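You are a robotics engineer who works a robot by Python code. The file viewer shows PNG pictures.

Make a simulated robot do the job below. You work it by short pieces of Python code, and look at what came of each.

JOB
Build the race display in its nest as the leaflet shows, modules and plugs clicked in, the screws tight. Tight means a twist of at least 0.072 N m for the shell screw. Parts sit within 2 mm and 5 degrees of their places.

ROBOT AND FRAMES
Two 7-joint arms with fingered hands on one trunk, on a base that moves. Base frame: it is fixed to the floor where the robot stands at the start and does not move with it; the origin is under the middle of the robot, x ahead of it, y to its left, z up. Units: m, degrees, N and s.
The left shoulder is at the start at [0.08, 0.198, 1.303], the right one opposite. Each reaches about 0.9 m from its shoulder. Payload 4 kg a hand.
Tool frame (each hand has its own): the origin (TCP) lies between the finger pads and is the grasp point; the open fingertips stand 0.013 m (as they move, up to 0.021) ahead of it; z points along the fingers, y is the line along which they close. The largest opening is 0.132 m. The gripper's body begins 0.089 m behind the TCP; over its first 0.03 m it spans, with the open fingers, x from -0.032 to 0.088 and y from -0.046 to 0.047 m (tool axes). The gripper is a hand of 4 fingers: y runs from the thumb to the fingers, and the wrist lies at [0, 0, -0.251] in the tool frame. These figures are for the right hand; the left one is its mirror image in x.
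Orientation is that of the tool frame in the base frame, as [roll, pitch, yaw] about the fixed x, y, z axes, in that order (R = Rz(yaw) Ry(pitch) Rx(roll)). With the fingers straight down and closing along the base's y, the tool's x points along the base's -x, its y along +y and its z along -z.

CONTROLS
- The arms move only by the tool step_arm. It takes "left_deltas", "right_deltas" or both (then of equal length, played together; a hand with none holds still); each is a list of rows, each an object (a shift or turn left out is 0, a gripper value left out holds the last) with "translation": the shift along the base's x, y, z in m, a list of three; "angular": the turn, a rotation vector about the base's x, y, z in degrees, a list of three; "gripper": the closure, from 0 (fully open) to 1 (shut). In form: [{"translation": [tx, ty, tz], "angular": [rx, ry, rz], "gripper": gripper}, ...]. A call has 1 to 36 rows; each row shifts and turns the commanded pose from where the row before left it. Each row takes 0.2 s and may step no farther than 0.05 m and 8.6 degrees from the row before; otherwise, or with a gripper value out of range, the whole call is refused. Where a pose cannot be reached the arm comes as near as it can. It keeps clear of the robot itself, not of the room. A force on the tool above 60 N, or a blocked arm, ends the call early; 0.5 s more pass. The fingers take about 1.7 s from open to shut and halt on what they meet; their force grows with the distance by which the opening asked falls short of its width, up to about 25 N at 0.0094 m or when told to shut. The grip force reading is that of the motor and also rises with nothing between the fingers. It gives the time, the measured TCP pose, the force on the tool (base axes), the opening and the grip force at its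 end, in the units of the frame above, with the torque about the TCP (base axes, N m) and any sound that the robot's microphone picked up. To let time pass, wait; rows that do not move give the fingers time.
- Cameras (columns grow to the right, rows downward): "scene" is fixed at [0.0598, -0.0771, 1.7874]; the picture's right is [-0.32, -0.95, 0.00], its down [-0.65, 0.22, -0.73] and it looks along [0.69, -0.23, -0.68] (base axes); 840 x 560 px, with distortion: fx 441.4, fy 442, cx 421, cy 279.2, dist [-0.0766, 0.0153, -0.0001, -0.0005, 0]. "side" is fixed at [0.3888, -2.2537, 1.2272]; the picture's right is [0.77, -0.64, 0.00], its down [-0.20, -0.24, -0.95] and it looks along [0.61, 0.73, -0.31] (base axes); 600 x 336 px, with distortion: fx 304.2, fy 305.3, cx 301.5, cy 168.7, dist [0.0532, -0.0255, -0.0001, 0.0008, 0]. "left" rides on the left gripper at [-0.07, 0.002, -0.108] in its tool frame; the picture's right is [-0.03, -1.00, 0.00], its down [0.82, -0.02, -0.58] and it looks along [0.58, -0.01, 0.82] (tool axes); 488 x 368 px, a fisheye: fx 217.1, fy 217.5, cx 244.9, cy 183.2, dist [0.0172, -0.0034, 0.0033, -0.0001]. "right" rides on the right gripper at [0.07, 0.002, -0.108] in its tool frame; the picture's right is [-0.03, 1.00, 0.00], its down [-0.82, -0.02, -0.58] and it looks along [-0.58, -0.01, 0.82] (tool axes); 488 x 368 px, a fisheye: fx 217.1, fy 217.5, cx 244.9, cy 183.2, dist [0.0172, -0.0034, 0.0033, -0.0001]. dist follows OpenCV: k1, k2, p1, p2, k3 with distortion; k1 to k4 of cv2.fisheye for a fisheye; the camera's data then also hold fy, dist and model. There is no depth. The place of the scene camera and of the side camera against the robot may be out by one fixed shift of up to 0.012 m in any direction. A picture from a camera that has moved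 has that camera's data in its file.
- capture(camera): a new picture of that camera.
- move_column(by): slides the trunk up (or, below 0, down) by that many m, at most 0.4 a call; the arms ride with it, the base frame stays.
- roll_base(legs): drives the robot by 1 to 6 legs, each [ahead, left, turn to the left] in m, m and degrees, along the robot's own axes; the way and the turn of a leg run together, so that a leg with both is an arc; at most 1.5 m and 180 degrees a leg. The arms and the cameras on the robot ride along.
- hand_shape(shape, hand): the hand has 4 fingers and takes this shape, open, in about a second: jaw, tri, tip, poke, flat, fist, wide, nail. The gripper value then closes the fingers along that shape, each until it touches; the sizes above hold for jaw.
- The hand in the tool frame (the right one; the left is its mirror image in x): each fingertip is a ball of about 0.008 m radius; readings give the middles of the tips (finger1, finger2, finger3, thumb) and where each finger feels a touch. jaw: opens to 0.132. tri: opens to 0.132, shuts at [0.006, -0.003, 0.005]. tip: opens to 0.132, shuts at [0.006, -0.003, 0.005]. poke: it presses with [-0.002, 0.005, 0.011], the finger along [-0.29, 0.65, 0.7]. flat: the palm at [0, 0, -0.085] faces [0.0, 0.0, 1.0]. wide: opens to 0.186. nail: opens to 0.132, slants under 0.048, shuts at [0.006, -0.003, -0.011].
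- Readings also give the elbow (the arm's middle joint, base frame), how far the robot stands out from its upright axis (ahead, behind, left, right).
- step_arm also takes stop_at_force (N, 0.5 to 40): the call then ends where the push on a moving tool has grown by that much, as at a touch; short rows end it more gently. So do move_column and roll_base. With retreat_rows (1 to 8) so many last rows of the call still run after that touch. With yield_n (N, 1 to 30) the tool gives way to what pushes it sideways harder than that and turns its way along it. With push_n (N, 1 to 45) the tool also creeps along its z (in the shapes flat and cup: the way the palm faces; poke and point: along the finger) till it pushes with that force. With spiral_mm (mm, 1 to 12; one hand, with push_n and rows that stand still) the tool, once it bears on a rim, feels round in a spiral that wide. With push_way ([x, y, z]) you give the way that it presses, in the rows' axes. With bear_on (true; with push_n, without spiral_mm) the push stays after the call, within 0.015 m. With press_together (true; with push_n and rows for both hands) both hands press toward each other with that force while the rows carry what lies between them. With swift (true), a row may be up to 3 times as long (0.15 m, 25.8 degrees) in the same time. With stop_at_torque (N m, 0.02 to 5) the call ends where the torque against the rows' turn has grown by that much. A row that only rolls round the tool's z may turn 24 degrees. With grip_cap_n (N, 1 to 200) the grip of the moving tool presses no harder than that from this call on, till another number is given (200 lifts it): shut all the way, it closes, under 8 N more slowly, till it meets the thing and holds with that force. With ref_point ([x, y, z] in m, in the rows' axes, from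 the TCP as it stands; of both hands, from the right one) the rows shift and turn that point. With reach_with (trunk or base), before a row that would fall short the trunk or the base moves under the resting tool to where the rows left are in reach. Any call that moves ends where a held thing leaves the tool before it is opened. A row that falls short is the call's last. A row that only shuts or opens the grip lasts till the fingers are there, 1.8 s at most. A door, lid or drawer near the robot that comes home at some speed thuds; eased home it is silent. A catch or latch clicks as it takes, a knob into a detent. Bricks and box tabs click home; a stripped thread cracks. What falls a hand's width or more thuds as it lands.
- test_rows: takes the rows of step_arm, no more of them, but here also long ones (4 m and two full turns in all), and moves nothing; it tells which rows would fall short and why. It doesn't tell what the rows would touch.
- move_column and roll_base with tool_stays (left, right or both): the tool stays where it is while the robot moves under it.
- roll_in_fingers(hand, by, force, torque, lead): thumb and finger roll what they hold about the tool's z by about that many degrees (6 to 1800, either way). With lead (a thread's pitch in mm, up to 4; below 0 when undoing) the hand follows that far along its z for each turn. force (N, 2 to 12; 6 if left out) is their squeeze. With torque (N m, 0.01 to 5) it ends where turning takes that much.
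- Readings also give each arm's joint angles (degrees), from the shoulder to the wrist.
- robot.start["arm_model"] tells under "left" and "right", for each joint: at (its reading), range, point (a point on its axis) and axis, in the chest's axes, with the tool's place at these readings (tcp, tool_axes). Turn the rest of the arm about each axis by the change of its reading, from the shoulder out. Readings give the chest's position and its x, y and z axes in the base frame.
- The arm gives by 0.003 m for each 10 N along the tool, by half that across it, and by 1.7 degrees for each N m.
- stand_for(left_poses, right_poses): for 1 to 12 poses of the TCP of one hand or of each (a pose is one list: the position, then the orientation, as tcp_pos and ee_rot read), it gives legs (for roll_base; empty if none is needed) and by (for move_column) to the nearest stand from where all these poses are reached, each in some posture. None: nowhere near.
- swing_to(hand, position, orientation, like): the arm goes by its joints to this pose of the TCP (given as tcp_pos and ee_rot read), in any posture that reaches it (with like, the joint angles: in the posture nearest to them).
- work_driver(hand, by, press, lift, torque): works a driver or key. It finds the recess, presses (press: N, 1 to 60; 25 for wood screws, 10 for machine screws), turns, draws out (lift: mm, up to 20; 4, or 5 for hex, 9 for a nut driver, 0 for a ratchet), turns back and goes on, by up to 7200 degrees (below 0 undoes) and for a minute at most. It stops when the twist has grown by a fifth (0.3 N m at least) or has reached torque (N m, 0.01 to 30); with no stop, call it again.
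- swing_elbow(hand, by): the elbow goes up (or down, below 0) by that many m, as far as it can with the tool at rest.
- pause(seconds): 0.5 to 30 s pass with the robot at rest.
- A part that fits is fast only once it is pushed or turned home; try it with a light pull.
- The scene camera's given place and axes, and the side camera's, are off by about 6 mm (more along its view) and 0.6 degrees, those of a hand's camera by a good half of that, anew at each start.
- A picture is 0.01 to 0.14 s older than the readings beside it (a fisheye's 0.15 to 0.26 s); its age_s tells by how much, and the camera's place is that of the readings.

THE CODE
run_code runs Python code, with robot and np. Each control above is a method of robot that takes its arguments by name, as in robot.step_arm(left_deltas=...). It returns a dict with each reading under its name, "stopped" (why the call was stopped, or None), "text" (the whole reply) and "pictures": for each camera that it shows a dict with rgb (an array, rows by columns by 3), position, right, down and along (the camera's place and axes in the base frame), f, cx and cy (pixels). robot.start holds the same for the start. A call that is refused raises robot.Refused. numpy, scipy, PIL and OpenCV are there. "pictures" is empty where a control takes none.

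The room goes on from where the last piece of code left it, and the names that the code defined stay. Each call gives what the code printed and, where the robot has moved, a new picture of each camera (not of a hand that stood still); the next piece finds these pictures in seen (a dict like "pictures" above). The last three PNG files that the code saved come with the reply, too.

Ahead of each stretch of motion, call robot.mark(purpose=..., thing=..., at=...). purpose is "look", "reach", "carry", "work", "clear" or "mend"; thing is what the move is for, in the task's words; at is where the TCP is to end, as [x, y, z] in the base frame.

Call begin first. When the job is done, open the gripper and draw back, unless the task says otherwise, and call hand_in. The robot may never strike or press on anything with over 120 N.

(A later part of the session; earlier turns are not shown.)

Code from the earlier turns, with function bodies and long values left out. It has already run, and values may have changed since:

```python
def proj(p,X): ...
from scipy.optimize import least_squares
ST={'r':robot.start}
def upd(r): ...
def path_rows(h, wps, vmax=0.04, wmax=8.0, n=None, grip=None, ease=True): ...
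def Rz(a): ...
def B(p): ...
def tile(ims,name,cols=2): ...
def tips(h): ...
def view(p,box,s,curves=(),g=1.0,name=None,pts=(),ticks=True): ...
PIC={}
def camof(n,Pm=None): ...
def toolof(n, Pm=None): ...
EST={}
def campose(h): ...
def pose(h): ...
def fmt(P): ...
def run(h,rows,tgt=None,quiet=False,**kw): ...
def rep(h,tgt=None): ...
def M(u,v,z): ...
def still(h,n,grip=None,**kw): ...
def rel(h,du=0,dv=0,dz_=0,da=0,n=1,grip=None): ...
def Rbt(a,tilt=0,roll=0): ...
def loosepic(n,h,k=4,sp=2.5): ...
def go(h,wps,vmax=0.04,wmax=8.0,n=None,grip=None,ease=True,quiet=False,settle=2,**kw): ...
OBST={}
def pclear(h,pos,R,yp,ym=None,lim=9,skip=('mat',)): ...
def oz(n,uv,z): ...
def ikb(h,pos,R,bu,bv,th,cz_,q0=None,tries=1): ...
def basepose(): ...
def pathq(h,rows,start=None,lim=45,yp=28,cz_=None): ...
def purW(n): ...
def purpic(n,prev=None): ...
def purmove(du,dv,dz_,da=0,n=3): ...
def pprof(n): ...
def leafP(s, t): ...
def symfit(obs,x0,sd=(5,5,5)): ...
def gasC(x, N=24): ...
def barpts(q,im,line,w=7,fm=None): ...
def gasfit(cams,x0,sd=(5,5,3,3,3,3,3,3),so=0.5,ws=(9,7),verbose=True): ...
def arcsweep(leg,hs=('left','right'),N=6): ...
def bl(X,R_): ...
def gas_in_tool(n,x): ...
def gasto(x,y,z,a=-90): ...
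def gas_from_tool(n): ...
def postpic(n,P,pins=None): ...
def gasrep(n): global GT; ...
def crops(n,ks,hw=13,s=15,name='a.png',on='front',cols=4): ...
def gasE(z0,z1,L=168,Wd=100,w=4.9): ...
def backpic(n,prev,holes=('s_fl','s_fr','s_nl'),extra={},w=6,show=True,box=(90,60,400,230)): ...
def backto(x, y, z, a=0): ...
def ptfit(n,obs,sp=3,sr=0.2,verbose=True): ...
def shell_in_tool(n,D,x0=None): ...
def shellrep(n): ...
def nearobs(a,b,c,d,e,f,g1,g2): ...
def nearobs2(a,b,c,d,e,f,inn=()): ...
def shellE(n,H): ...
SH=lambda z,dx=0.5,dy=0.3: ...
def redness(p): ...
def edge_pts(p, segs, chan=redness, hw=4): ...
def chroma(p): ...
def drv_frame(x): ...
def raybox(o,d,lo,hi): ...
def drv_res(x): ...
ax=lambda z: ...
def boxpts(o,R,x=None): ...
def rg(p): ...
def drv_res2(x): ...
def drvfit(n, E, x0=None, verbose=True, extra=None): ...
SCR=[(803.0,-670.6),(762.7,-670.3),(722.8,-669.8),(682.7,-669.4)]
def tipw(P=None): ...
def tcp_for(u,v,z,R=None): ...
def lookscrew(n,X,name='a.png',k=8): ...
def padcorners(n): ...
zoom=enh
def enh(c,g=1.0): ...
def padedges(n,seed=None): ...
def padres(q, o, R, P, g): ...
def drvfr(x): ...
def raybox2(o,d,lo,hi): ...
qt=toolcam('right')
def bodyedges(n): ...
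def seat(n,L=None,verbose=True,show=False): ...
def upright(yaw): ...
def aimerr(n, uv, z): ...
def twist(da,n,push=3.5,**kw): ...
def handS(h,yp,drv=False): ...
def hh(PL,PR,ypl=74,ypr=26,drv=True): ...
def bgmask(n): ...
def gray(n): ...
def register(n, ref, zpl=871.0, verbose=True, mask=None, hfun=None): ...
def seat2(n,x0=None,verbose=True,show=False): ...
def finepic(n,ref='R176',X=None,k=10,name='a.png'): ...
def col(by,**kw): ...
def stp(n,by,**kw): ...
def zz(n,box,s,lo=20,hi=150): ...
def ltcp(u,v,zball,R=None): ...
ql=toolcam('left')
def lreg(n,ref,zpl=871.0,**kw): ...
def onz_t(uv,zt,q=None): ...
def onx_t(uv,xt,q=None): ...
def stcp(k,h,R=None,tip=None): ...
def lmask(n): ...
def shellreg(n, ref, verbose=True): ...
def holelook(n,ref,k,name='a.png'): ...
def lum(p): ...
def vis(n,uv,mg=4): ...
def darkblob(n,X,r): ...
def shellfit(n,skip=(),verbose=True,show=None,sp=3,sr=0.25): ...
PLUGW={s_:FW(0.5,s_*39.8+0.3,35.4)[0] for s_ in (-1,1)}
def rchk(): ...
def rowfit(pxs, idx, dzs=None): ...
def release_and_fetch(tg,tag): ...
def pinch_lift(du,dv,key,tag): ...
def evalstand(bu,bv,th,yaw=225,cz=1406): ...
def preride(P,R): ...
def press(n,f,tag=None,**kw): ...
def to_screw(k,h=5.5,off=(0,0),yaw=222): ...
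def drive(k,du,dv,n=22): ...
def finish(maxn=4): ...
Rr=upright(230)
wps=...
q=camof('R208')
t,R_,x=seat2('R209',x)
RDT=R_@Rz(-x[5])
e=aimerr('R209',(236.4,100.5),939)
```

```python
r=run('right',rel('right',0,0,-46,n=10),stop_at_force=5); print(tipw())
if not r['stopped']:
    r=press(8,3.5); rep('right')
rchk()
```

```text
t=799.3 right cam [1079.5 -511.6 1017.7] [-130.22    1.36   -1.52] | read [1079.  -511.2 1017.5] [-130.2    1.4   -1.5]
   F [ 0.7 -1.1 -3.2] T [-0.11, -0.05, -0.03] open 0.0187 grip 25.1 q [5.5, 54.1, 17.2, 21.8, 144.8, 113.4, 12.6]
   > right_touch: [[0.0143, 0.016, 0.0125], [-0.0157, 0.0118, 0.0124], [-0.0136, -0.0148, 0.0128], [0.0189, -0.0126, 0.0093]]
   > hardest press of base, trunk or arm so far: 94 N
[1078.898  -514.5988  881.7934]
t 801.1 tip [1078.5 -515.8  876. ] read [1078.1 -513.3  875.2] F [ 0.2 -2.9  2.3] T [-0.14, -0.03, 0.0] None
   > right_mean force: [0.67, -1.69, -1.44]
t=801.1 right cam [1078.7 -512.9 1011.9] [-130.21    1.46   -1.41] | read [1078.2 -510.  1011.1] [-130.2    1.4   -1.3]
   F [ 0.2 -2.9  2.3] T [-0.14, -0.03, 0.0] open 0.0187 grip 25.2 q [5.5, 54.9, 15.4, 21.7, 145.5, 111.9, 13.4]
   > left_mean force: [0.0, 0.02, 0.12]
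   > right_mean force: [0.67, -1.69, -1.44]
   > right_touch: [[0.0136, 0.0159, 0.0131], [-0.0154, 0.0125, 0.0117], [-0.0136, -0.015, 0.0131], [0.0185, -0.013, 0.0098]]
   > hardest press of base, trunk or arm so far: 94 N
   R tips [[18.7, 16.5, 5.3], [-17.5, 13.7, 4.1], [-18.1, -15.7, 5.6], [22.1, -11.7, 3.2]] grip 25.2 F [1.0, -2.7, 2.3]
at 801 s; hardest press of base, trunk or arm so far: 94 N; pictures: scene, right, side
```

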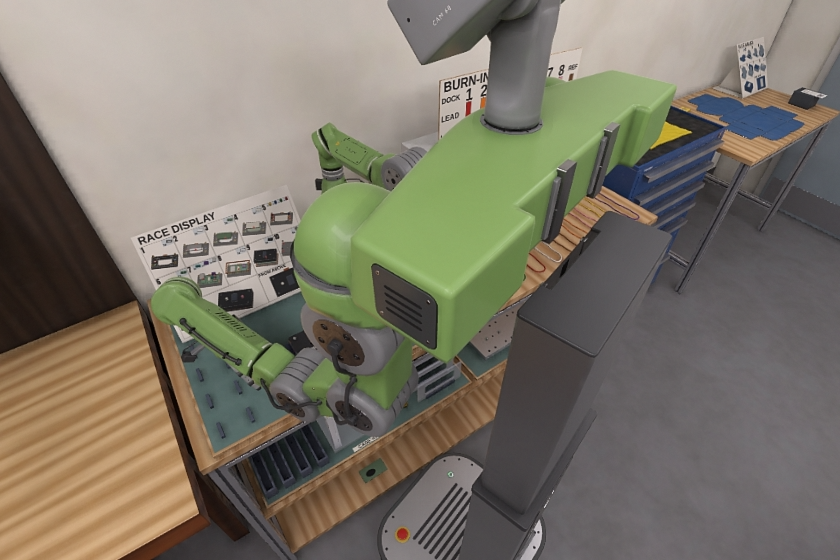

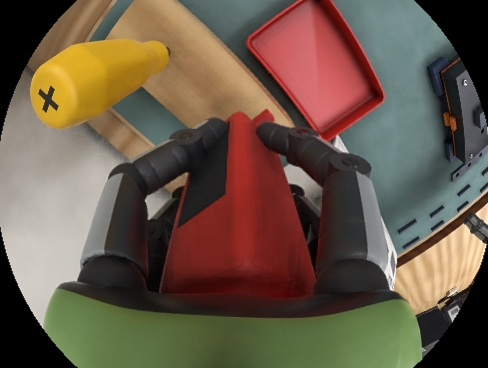

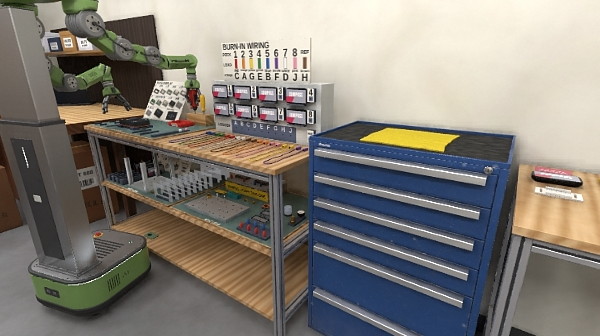

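```python
tile([zoom(PIC['L88'],(222,210,262,275),14),zoom(PIC['L89'],(216,215,256,280),14),zoom(PIC['L81'],(218,235,258,300),14)],'a.png',3)
tile([zoom(PIC['L108'],(395,120,488,260),7)],'b.png',1)
print(OBST.keys()); print(PLUGW, {k:B(v)*1000 for k,v in PLUGW.items()})
```

```text
dict_keys(['back', 'holder', 'tray', 'rails', 'board', 'conn', 'walls', 'teal', 'silver', 'block', 'ydrv', 'rdrv', 'rack', 'wall', 'leaf', 'purple'])
{-1: array([ 0.8418, -0.1178,  0.917 ]), 1: array([ 0.8205, -0.0411,  0.917 ])} {-1: array([ 776.7013, -345.2287,  916.9574]), 1: array([ 777.4214, -265.6319,  916.9574])}
at 801 s; hardest press of base, trunk or arm so far: 94 N; pictures: a.png, b.png
```

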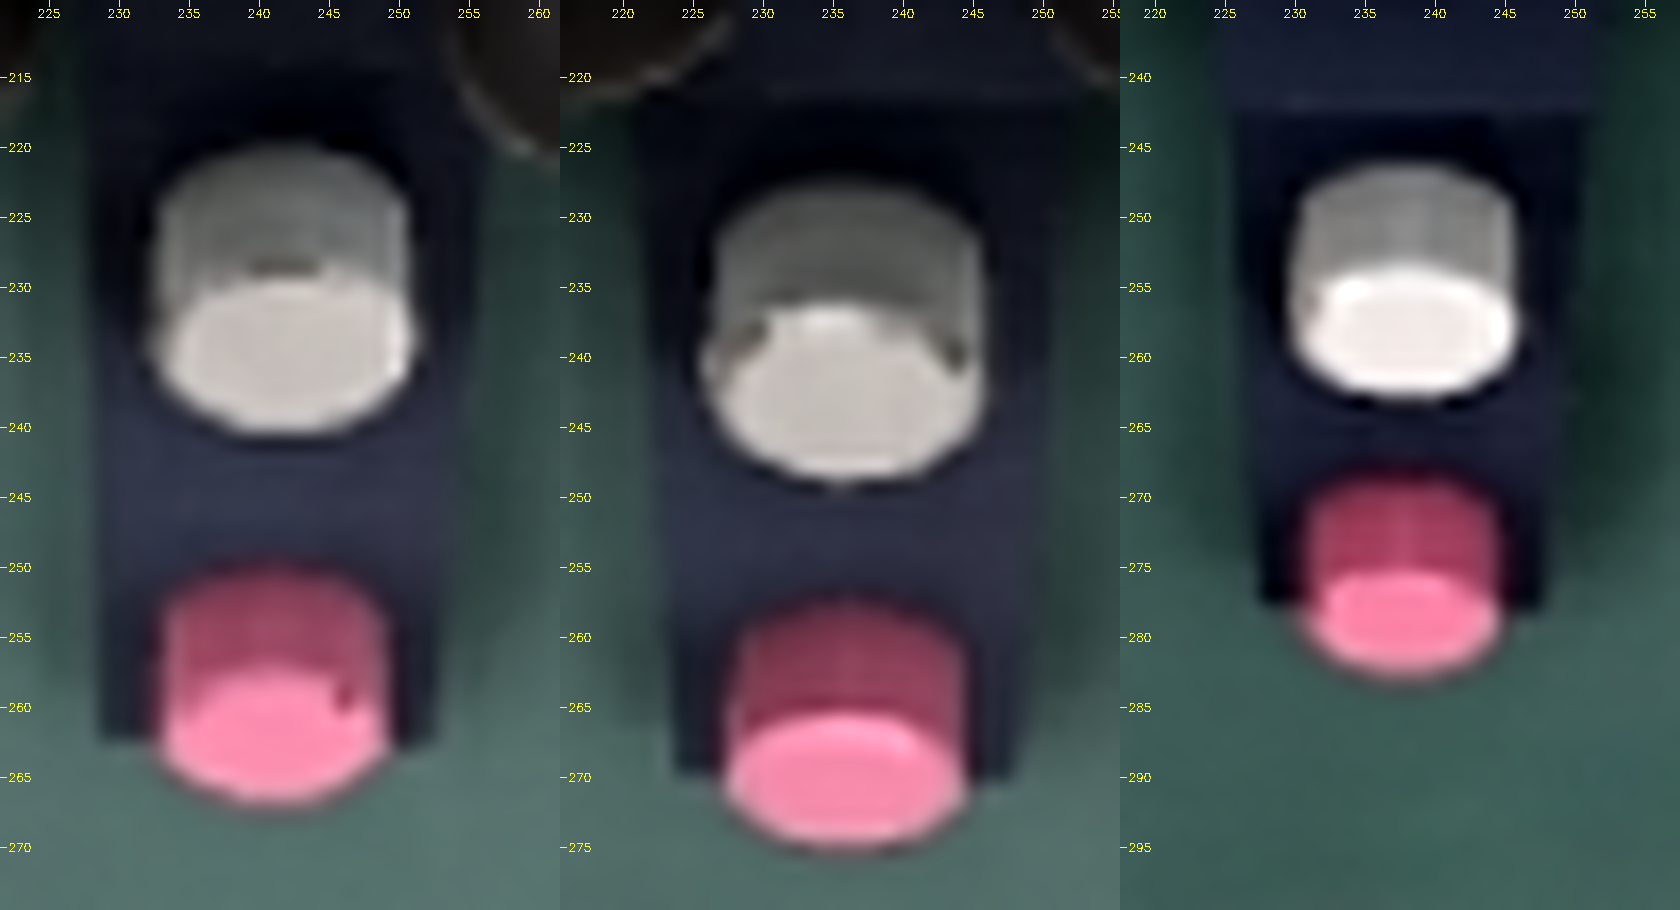

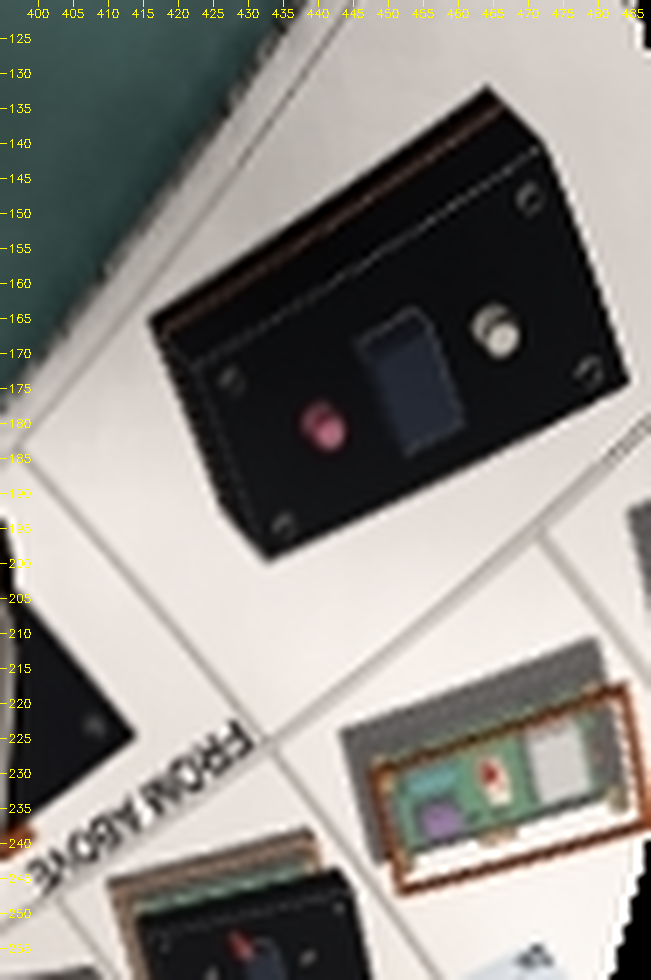

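```python
f88=rowfit([(247.7,71.3),(245,139.1),(243.3,195.2)],[-2,-1,0],[2.5,2.5,0])
f89=rowfit([(239.4,68.5),(237.2,143),(236.7,202.5)],[-2,-1,0],[2.5,2.5,0])
f81=rowfit([(243.3,66.5),(240.6,134.5),(239.1,191),(238.3,229.7)],[-3,-2,-1,0],[2.5,2.5,0,0]); print(f88,f89,f81)
obs={'white':[(f88,240.5,229.3,219.6,232.3,251.3),(f89,248.9,236.2,227.1,225.6,245.9),(f81,262.9,253.3,246.0,229.7,246.0)],
     'pink':[(f88,267.0,257.0,249.5,232.8,249.3),(f89,275.0,265.3,257.2,227.3,244.6),(f81,282.8,275.3,268.3,230.6,244.8)]}
def res(x):
    out=[]
    for j,nm in enumerate(('white','pink')):
        d=x[3+j]; yy=x[5+j]; zt,zb,r_=x[:3]
        for f,yf,yn,yb,xl,xr in obs[nm]:
            o=f[0]; a=np.radians(f[1]); c=np.array([o[0]+d,o[1]+d*np.sin(a)+yy,o[2]+885.9-zt])
            P=proj(ql,np.array([c+[r_,0,0],c-[r_,0,0],c+[-r_,0,zt-zb],c+[0,r_,0],c-[0,r_,0]])*1e-3)
            out+=[P[0,1]-yf,P[1,1]-yn,P[2,1]-yb,P[3,0]-xl,P[4,0]-xr]
    return np.r_[out,(x[3]-40)*2,(x[4]-80)*2]
s=least_squares(res,[885,877,7.4,40,80,0,0]); print(np.round(s.x,2),np.round(s.fun,1))
# plug holder: far end corners and sides
for f,pts in ((f88,[(228.5,262.5),(252.7,263)]),(f89,[(223.5,270),(248,270.5)]),(f81,[(227.2,277.7),(247.8,278.2)])):
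    o=f[0]
    for zh in (s.x[1],877): print(zh,[np.round(onz_t(p_,o[2]+885.9-zh)[:2]-o[:2],1) for p_ in pts])
```

```text
(array([21.7, -2.4,  6.5]), np.float64(0.42), array([-0.1, -0.1,  0.2,  0.3, -0.1, -0.2])) (array([19.3,  1.8, -4.3]), np.float64(0.49), array([-0.1, -0.1,  0.3,  0.1, -0.2, -0.1])) (array([59.5,  1. ,  8.4]), np.float64(0.72), array([-0.2,  0.1,  0.2, -0. ,  0.1, -0.4, -0.2,  0.4]))
[886.32 877.04   7.71  40.13  79.98   0.05  -0.21] [-0.1 -1.4 -0.1 -0.   0.1 -0.1 -0.  -0.1  0.3  0.3  0.6  0.9  0.3 -0.5 -0.3 -0.7  0.3 -0.2  0.1  0.1 -0.5  0.3 -0.2  0.3  0.2  0.1  0.8  0.4 -0.5 -0.4  0.3 -0. ]
877.0413518012537 [array([95.5, 13.3]), array([ 95.3, -11.3])]
877 [array([95.6, 13.3]), array([ 95.4, -11.3])]
877.0413518012537 [array([95.6, 13.3]), array([ 95.1, -10.6])]
877 [array([95.6, 13.3]), array([ 95.2, -10.6])]
877.0413518012537 [array([92.8, 12.6]), array([ 92.6, -11. ])]
877 [array([92.9, 12.6]), array([ 92.7, -11. ])]
at 801 s; hardest press of base, trunk or arm so far: 94 N; pictures: none, as the robot has not moved
```

```python
PINK=np.array([883.0,-671.3,886.3]); WHITE=np.array([843.1,-670.8,886.3])
GF=np.array([-18,0,-11.])*1e-3; GN=np.array([18,0,-11.])*1e-3
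def gt(P,zball,R,G): return M(P[0],P[1],zball)-R@G
p,R=pose('right')
for yp in (30,36,42): print(yp,pclear('right',p,R,yp,lim=25))
RP=Rbt(320,-5,0); tg=gt(PINK,906,RP,GF)
start=(p+[0,0,0.115],R)
EST0=EST['right']; EST['right']=start
wps=[(M(990,-570,1095),Rbt(262,-1,0)),(tg+[0,0,0.06],Rbt(314,-5,0)),(tg,RP)]
rows=path_rows('right',wps); EST['right']=EST0
pathq('right',rows,start=start,lim=40,yp=50)
bu,bv,th=basepose(); ch=B(np.array(ST['r']['chest position']))*1000
q=[18,-3,39,62,139,121,-90]
for nm,P,zb,Rr,G in (('pink',PINK,887,RP,GF),('pinkhole',B(PLUGW[-1])*1000,927,Rbt(270,-5,0),GF),('white',WHITE,887,Rbt(200,5,0),GN),('whitehole',B(PLUGW[1])*1000,927,Rbt(270,5,0),GN)):
    q,e,pts=ikb('right',gt(P,zb,Rr,G),Rr,ch[0],ch[1],th,ch[2],q0=q); print(nm,q,e,hh(pose('left'),(gt(P,zb,Rr,G),Rr),drv=False))
```

```text
30 {'ydrv': 18.2, 'rdrv': -10.1}
36 {'ydrv': 18.2, 'rdrv': -6.2}
42 {'ydrv': 18.2, 'rdrv': -6.2}
   0 [1069, -519, 1123] [6, 52, 29, 27, 129, 138, -6] 0.0
   3 [1007, -559, 1101] [8, 25, 61, 24, 123, 143, -35] 0.0
   6 [962, -605, 1053] [12, 5, 71, 33, 124, 140, -59] 0.0
   9 [922, -653, 994] [17, -9, 70, 46, 129, 131, -81] 0.0
   12 [897, -683, 915] [22, -15, 62, 50, 139, 115, -93] 0.0
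   13 [897, -683, 897] [22, -11, 52, 57, 139, 115, -95] 0.0
arm {} hand {'rdrv': (2.1, 2, 0), 'ydrv': (26.7, 4, 0), 'mat': (10.6, 13, 0)}
pink [22, -6, 39, 65, 139, 115, -95] 0.0 (476.7, [18.0, -74.0, 5.0], [-26.0, -38.0, -125.0])
pinkhole [-27, -5, 39, 71, 123, 139, -12] 0.0 (171.9, [0.0, 0.0, -130.0], [0.0, 0.0, -190.0])
white [23, -5, 20, 88, 139, 124, 20] 0.0 (458.5, [18.0, -74.0, 5.0], [-18.0, 48.0, -42.0])
whitehole [-34, 14, 18, 72, 139, 126, 6] 0.0 (77.0, [18.0, 74.0, 5.0], [-18.0, 48.0, -42.0])
at 801 s; hardest press of base, trunk or arm so far: 94 N; pictures: none, as the robot has not moved
```

```python
p,R=pose('right')
robot.mark(purpose='clear',thing='electric driver',at=(p+[0,0,0.118]).tolist())
r=run('right',rel('right',0,-1,0.5,n=1),quiet=True)
r=still('right',1,grip=0.55); print(np.round(tips('right')*1000,1).tolist())
if min(abs(tips('right')[:,1]))>0.03 and np.linalg.norm(r['right_contact_force'])<2.5:
    r=run('right',rel('right',0,0,12,n=1)+rel('right',0,0,90,n=3)+rel('right',0,0,16,n=1))
    r=upd(robot.hand_shape(shape='nail',hand='right')); EST['right']=campose('right'); rep('right')
loosepic('R210','right',4)
```

```text
t=803.6 right cam [1079.1 -512.2 1012.7] [-130.26    1.47   -1.65] | read [1078.9 -512.4 1012.1] [-130.3    1.5   -1.7]
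   F [0.3 0.  0.1] T [0.01, -0.01, 0.02] open 0.0599 grip 0.1 q [5.7, 54.5, 16.0, 21.8, 145.5, 112.4, 13.0]
   > left_mean force: [0.28, -0.1, 0.11]
   > right_mean force: [0.21, 0.34, -1.02]
   > hardest press of base, trunk or arm so far: 94 N
[[17.7, 38.7, 5.4], [-18.4, 37.8, 4.6], [-17.9, -38.3, 5.3], [19.1, -38.9, 5.2]]
t=805.2 right cam [1076.5 -509.8 1128. ] [-130.17    1.59   -1.55] | read [1077.1 -508.7 1127.7] [-130.1    1.7   -1.7]
   F [0.1 0.3 0.1] T [0.0, 0.02, 0.01] open 0.06 grip 0.0 q [5.5, 54.8, 32.3, 17.5, 134.5, 131.3, 2.5]
   > hardest press of base, trunk or arm so far: 94 N
t=806.1 right cam [1078.5 -510.4 1128.4] [-130.21    1.51   -1.66] | read [1078.2 -509.6 1128.1] [-130.1    1.7   -1.7]
   F [ 0.3 -0.3  0.9] T [0.0, -0.02, -0.02] open 0.1245 grip 0.1 q [5.5, 55.2, 31.7, 17.4, 134.6, 131.1, 2.7]
   > hardest press of base, trunk or arm so far: 94 N
at 806 s; hardest press of base, trunk or arm so far: 94 N; pictures: scene, right, side
```

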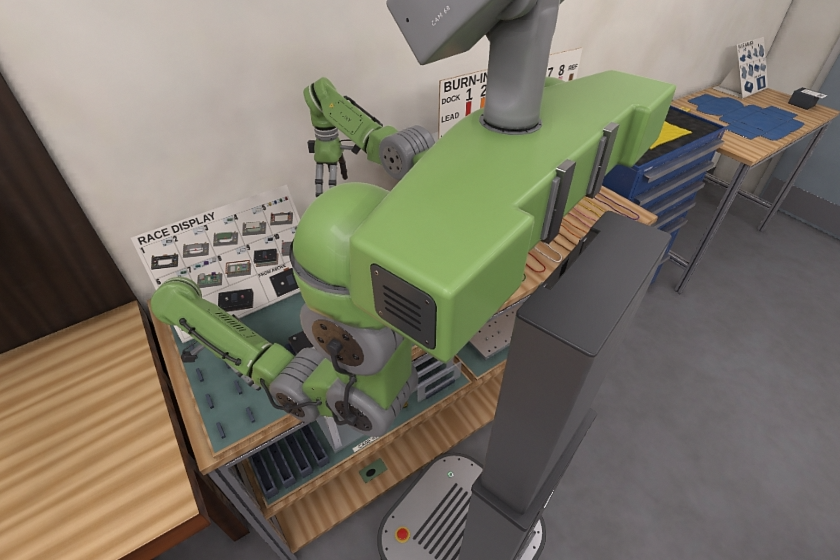

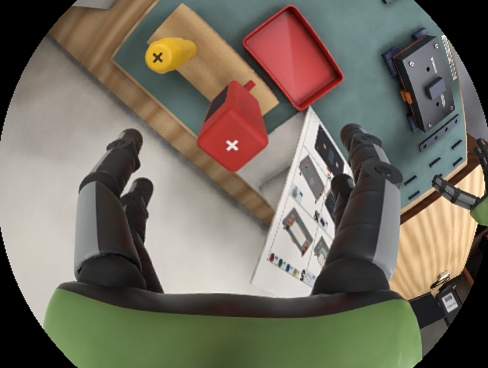

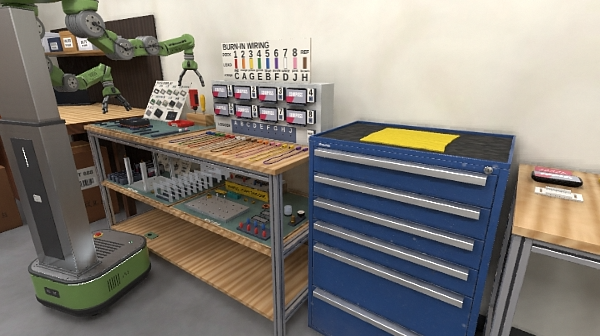

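```python
RP=Rbt(320,-5,0); tg=gt(PINK,907,RP,GF)
robot.mark(purpose='reach',thing='pink plug',at=gt(PINK,887,RP,GF).tolist())
wps=[(M(985,-565,1122),Rbt(262,-1,0)),(tg+[0,0,0.06],Rbt(314,-5,0)),(tg,RP)]
r=go('right',wps,grip=0.78); print(np.round(tips('right')*1000,1).tolist())
loosepic('R211','right',8); q=camof('R211')
print([np.round(proj(q,M(*P))[0],1) for P in (PINK,WHITE)], proj(qt,np.array([GF,GN])))
tile([zoom(PIC['R211'],(190,140,330,290),7)],'a.png',1)
```

```text
t=810.5 right cam [ 899.4 -682.7  899.3] [-39.86  -4.81  -0.12] | read [ 899.7 -682.9  897.6] [-39.8  -4.8  -0.1] | aim [ 897.5 -683.4  897.6] [-40.  -5.  -0.]
   F [0.1 0.5 0.2] T [-0.01, -0.03, 0.0] open 0.0295 grip 0.0 q [21.6, -18.5, 75.5, 33.0, 144.7, 103.9, -89.1]
   > left_mean force: [0.04, 0.21, 0.12]
   > right_mean force: [0.18, 0.12, -0.2]
   > hardest press of base, trunk or arm so far: 94 N
[[18.5, 22.2, -10.7], [-18.6, 22.8, -10.9], [-18.1, -22.4, -10.1], [19.1, -21.6, -10.8]]
[array([242.5, 184.4]), array([276.4, 218.1])] [[239.0342 202.2105]
 [236.0934 147.8673]]
at 811 s; hardest press of base, trunk or arm so far: 94 N; pictures: scene, right, side, a.png
```

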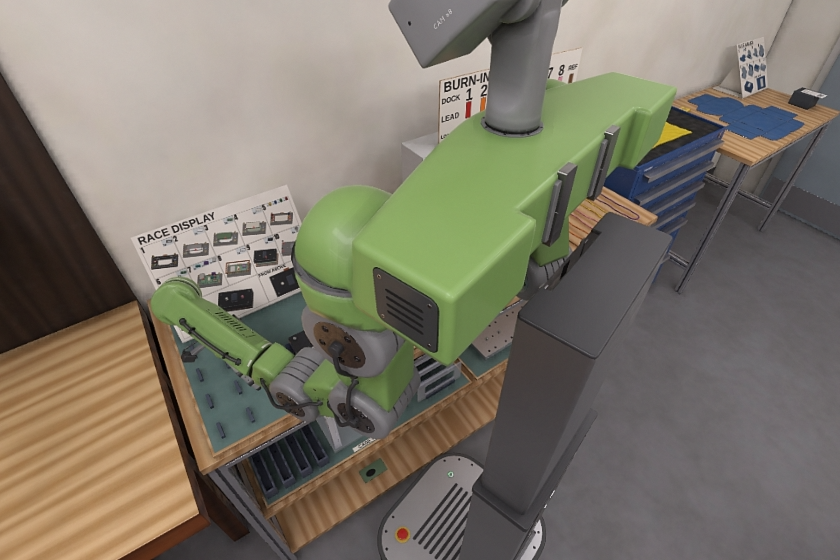

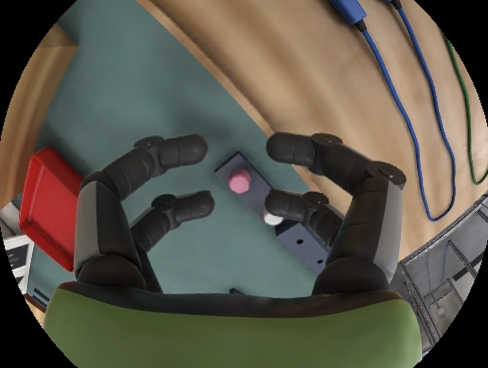

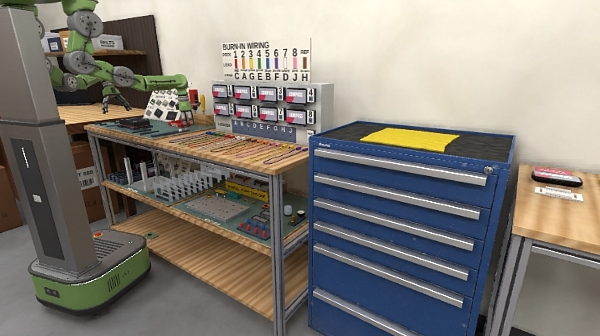

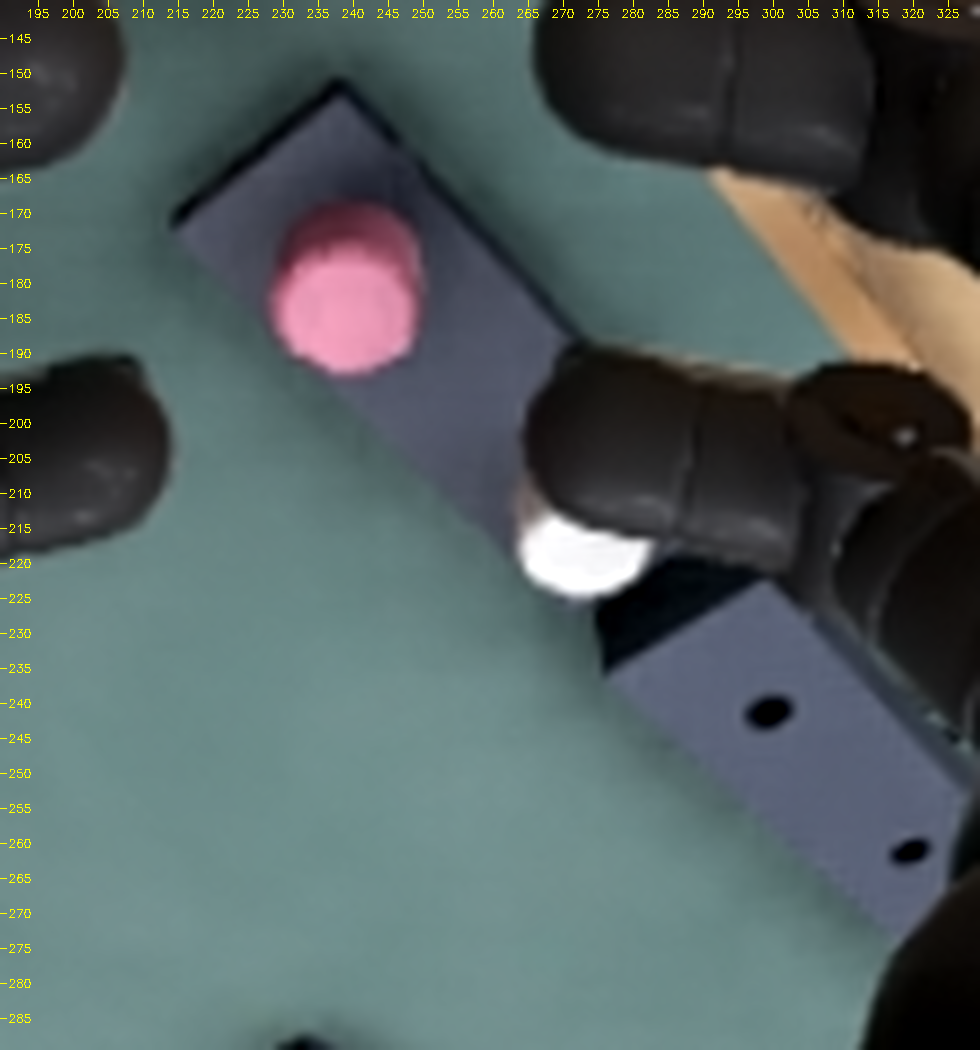

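```python
ptfit('R211',[(M(*PINK),(238.8,184.2)),(M(*WHITE),(273,217.8)),(M(*SCR[0],882.1),(299.4,241.2)),(M(*SCR[1],882.1),(319.6,261.2))],sr=0.3)
p,R=toolof('R211'); print(fmt((p,R)),'grip point',B(p+R@GF)*1000)
q=camof('R211')
for z in (873.5,875,877): print(z,oz('R211',(238,153.3),z),oz('R211',(214.3,172.5),z))
print('screw holder corners',oz('R211',(276,235.7),882.1),oz('R211',(299,222.3),882.1))
th_=np.linspace(0,2*np.pi,40); ring=lambda P,z,r_:np.array([M(P[0]+r_*np.cos(a),P[1]+r_*np.sin(a),z) for a in th_])
a=view(q,(215,155,265,205),18,[ring(PINK,886.3,7.6),ring(PINK,877,7.6)],g=0.9); tile([a],'a.png',1)
```

```text
R211 [-1.85 -1.86 -0.67 -0.01 -0.11  0.16] res [-0.1 -0.   0.1  0.5 -0.1 -0.2  0.1 -0.2]
[ 897.2 -684.2  898.5] [-39.71  -4.92  -0.08] grip point [ 882.6873 -672.0836  907.9331]
873.5 [ 896.6 -682.3  873.5] [ 896.8 -659.   873.5]
875 [ 897.  -682.8  875. ] [ 897.3 -659.7  875. ]
877 [ 897.6 -683.4  877. ] [ 897.8 -660.7  877. ]
screw holder corners [ 822.8 -659.2  882.1] [ 822.  -682.3  882.1]
at 811 s; hardest press of base, trunk or arm so far: 94 N; pictures: a.png
```

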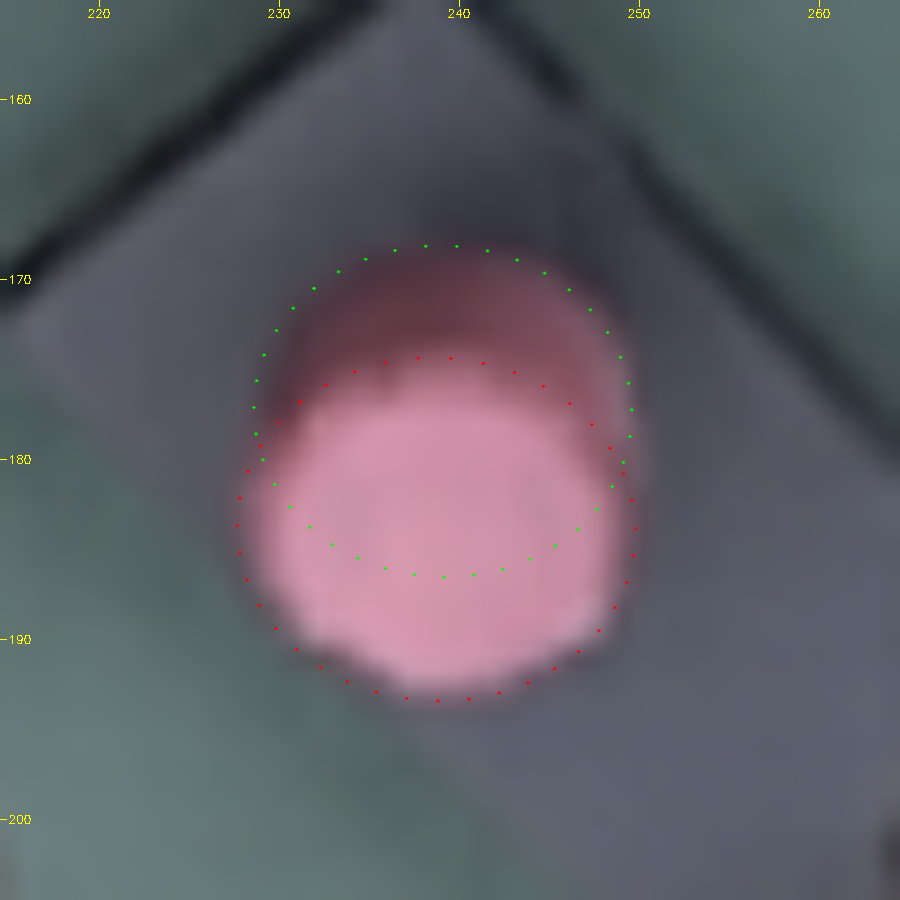

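```python
rows=rel('right',0.2,0.7,-11,n=1,grip=0.82)+rel('right',0,0,-6.5,n=1)+rel('right',0,0,-3,n=1)+rel('right',n=2)
r=run('right',rows); print(np.round(tips('right')*1000,1).tolist())
loosepic('R212','right',8); q=camof('R212')
print([np.round(proj(q,M(*P))[0],1) for P in (PINK,WHITE)])
tile([zoom(PIC['R212'],(200,150,340,300),7)],'a.png',1)
```

```text
t=812.0 right cam [ 897.5 -684.1  878. ] [-39.93  -4.69  -0.15] | read [ 897.1 -684.1  877.9] [-39.8  -4.8  -0.2]
   F [0.5 0.7 0.5] T [0.0, -0.02, -0.01] open 0.0228 grip 0.1 q [21.7, -17.4, 72.0, 32.9, 146.3, 100.5, -87.5]
   > left_mean force: [0.0, -0.26, -0.07]
   > right_mean force: [-0.29, 0.25, -0.01]
   > hardest press of base, trunk or arm so far: 94 N
[[18.0, 19.0, -10.9], [-18.7, 19.9, -11.1], [-17.3, -20.3, -11.3], [18.8, -20.1, -10.8]]
[array([238.3, 201.7]), array([276.6, 236.9])]
at 812 s; hardest press of base, trunk or arm so far: 94 N; pictures: scene, right, side, a.png
```

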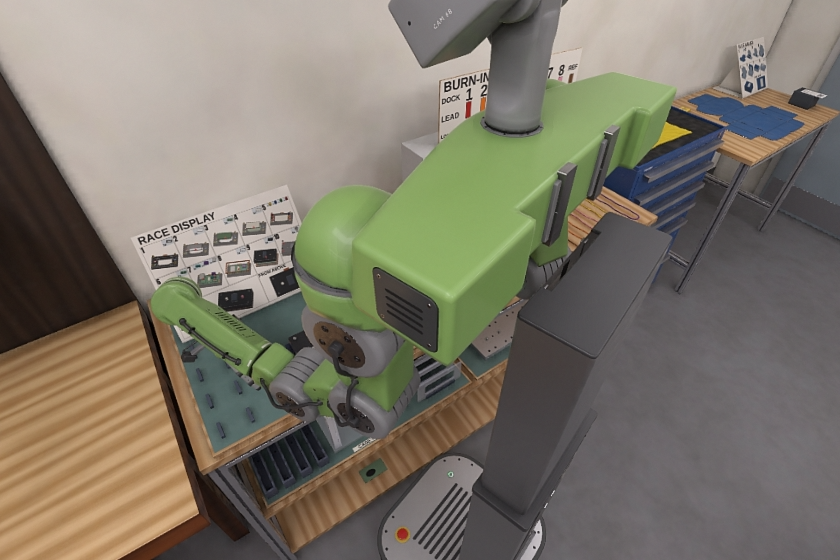

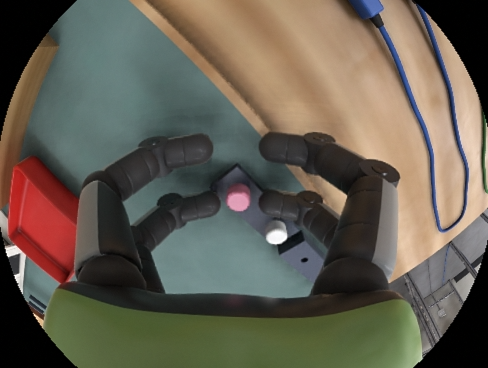

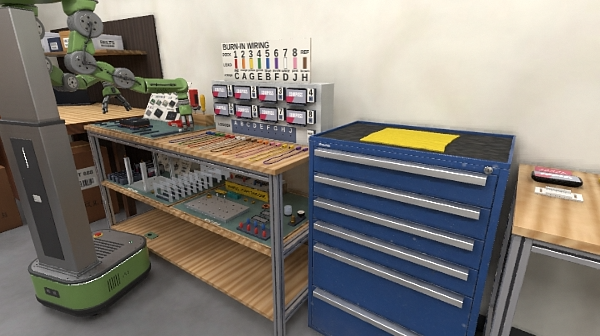

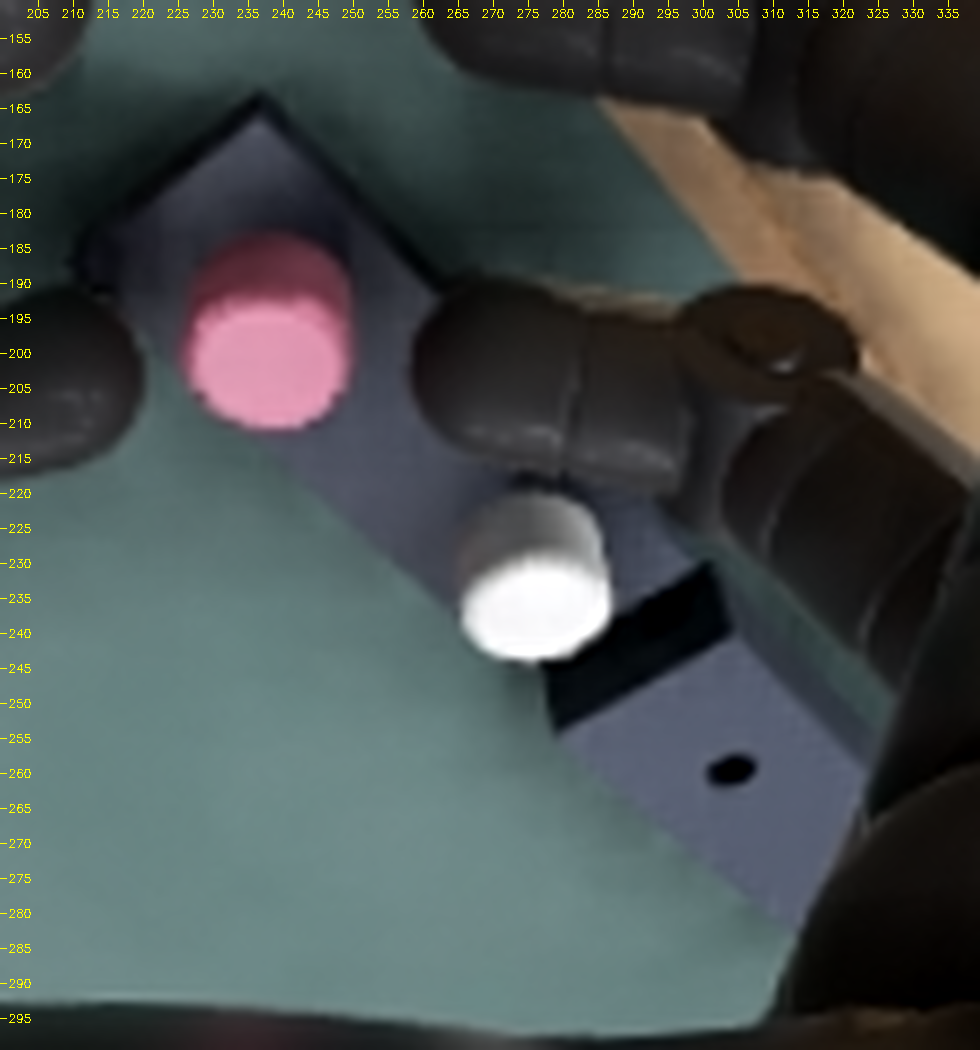

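```python
ptfit('R212',[(M(*PINK),(237.7,201.7)),(M(*WHITE),(276,236.5)),(M(*SCR[0],882.1),(304,259.5)),(M(822.8,-659.2,882.1),(279,254.8)),(M(822,-682.3,882.1),(304.7,240.6))],sr=0.15)
p,R=toolof('R212'); print(fmt((p,R)),'grip point',B(p+R@GF)*1000)
for n,uv in (('R211',(238,153.3)),('R212',(236.8,165.8))): print([oz(n,uv,z).tolist() for z in (873,875,877)])
print([oz('R212',(301,229.5),z).tolist() for z in (871.2,873,874,875,877)])
```

```text
R212 [-1.11  0.07 -1.38  0.01 -0.07  0.09] res [-0.2  0.2  0.2  1.1  0.2 -0.4 -0.1 -0.4 -0.1 -0.1]
[ 896.5 -683.8  876.6] [-39.84  -4.75  -0.12] grip point [ 882.076  -671.7353  886.0587]
[[896.4, -682.2, 873.0], [897.0, -682.8, 875.0], [897.6, -683.4, 877.0]]
[[896.4, -682.4, 873.0], [897.1, -683.1, 875.0], [897.8, -683.8, 877.0]]
[[823.4, -682.4, 871.2], [825.1, -683.1, 873.0], [826.0, -683.4, 874.0], [826.9, -683.8, 875.0], [828.8, -684.5, 877.0]]
at 812 s; hardest press of base, trunk or arm so far: 94 N; pictures: none, as the robot has not moved
```

```python
r=run('right',rel('right',0.7,0.3,-0.2,n=1),quiet=True)
r=still('right',1,grip=1,grip_cap_n=6); r=still('right',2); T=tips('right')*1000; print(np.round(T,1).tolist())
gap=T[1,1]-T[2,1]; print(gap)
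if 27<gap<34:
    RH=Rbt(270,-5,0); robot.mark(purpose='carry',thing='pink plug',at=gt(B(PLUGW[-1])*1000,926.3,RH,GF).tolist())
    r=run('right',rel('right',0,0,7,n=2)+rel('right',0,0,14,n=2)+rel('right',n=2))
loosepic('R213','right',8)
tile([zoom(PIC['R212'],(210,165,270,225),14),zoom(PIC['R213'],(210,165,270,225),14)],'a.png',2)
```

```text
t=814.3 right cam [ 898.4 -684.6  876.2] [-39.85  -4.84  -0.14] | read [ 898.9 -683.5  875.7] [-39.8  -4.8  -0.2]
   F [ 0.4 -0.3  0.5] T [0.0, 0.02, 0.0] open 0.0038 grip 6.5 q [21.6, -17.1, 71.7, 32.8, 146.3, 100.4, -87.4]
   > left_mean force: [-0.13, 0.04, 0.05]
   > right_mean force: [-0.01, 0.08, 0.18]
   > right_touch: [-, [-0.0176, 0.0073, -0.0093], [-0.0183, -0.0069, -0.0083], -]
   > hardest press of base, trunk or arm so far: 94 N
t=814.9 right cam [ 898.5 -684.6  876.4] [-39.85  -4.85  -0.14] | read [ 899.  -683.5  875.8] [-39.8  -4.8  -0.2]
   F [ 0.9 -0.7  0.4] T [-0.03, 0.03, -0.01] open 0.0035 grip 6.0 q [21.6, -17.1, 71.8, 32.8, 146.3, 100.4, -87.4]
   > left_mean force: [0.05, 0.15, -0.41]
   > right_mean force: [0.28, 0.08, 0.49]
   > right_touch: [-, [-0.018, 0.0068, -0.0089], [-0.0191, -0.0074, -0.0091], -]
   > hardest press of base, trunk or arm so far: 94 N
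[[17.1, 4.3, -10.9], [-17.6, 13.3, -10.6], [-18.2, -12.9, -11.4], [18.8, -8.0, -11.7]]
26.2
at 815 s; hardest press of base, trunk or arm so far: 94 N; pictures: scene, right, side, a.png
```

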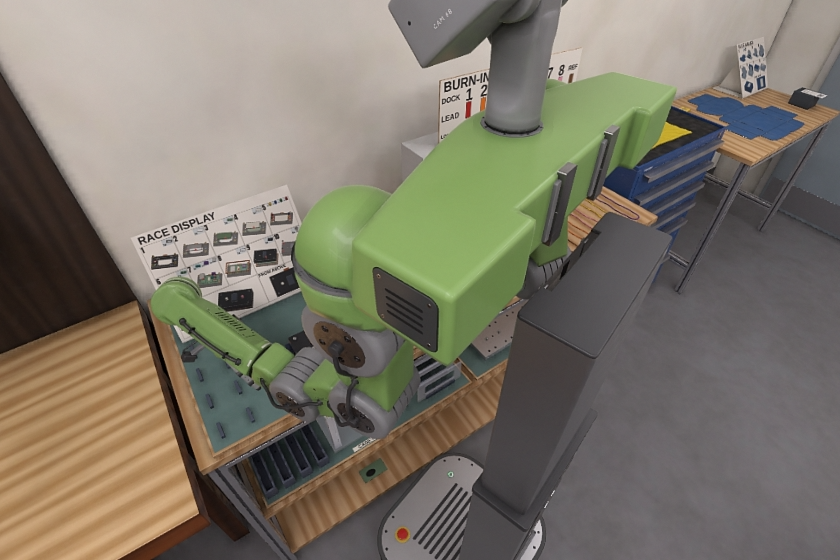

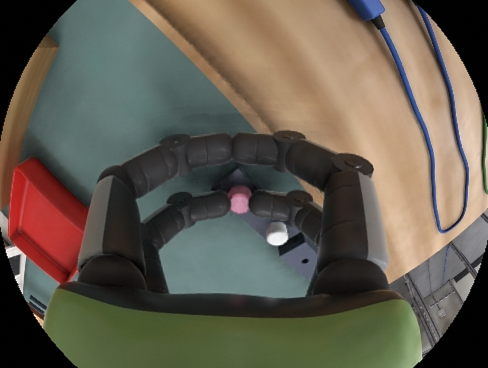

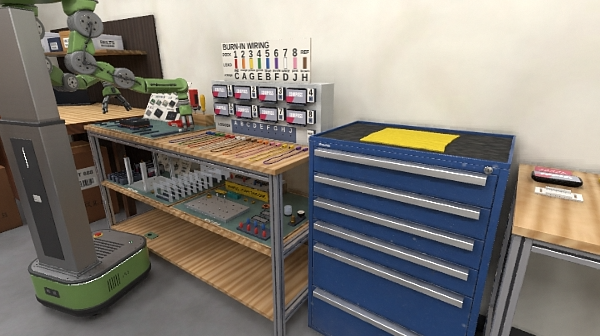

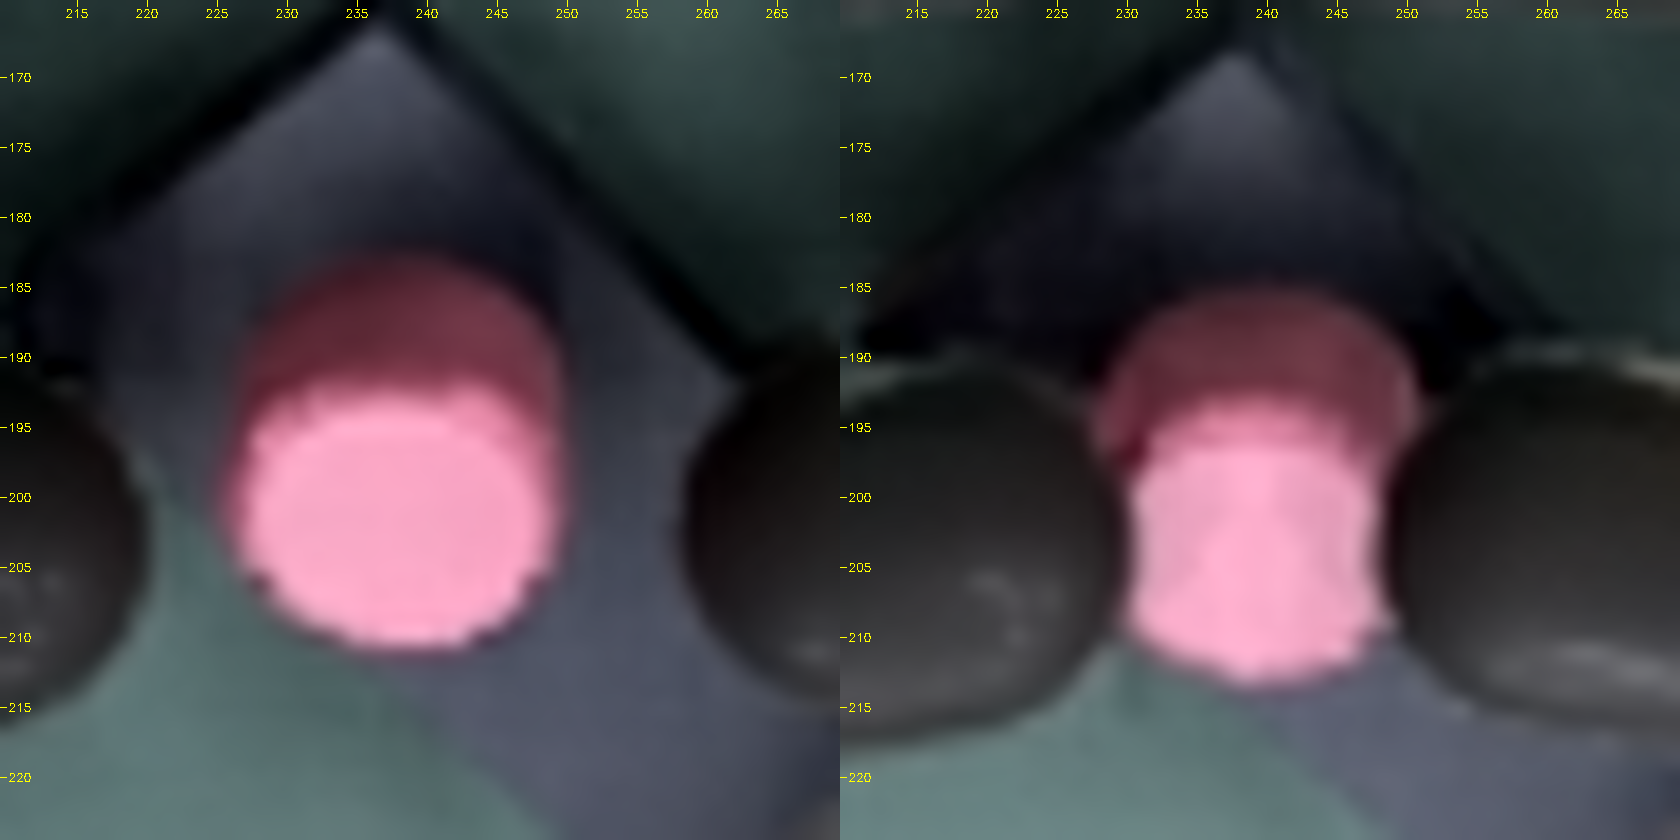

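```python
RH=Rbt(270,-5,0); robot.mark(purpose='carry',thing='pink plug',at=gt(B(PLUGW[-1])*1000,926.3,RH,GF).tolist())
r=run('right',rel('right',0,0,7,n=2)+rel('right',0,0,14,n=2)+rel('right',n=2)); print(np.round(tips('right')*1000,1).tolist())
loosepic('R214','right',8)
tile([zoom(PIC['R213'],(210,160,270,225),13),zoom(PIC['R214'],(210,160,270,225),13)],'a.png',2)
```

```text
t=816.4 right cam [ 897.9 -685.1  898.2] [-39.89  -4.82  -0.13] | read [ 898.  -684.5  896.7] [-39.8  -4.8  -0.1]
   F [-0.1  0.4  0.2] T [-0.02, -0.01, 0.03] open 0.0035 grip 6.2 q [21.7, -18.6, 75.1, 33.5, 144.7, 103.9, -89.2]
   > left_mean force: [0.28, -0.04, 0.0]
   > right_mean force: [0.17, 0.18, 0.34]
   > right_touch: [-, [-0.018, 0.0072, -0.0095], [-0.0199, -0.0074, -0.0088], -]
   > hardest press of base, trunk or arm so far: 94 N
[[17.1, 4.3, -10.9], [-17.6, 13.3, -10.6], [-18.2, -12.9, -11.4], [18.8, -8.0, -11.7]]
at 816 s; hardest press of base, trunk or arm so far: 94 N; pictures: scene, right, side, a.png
```

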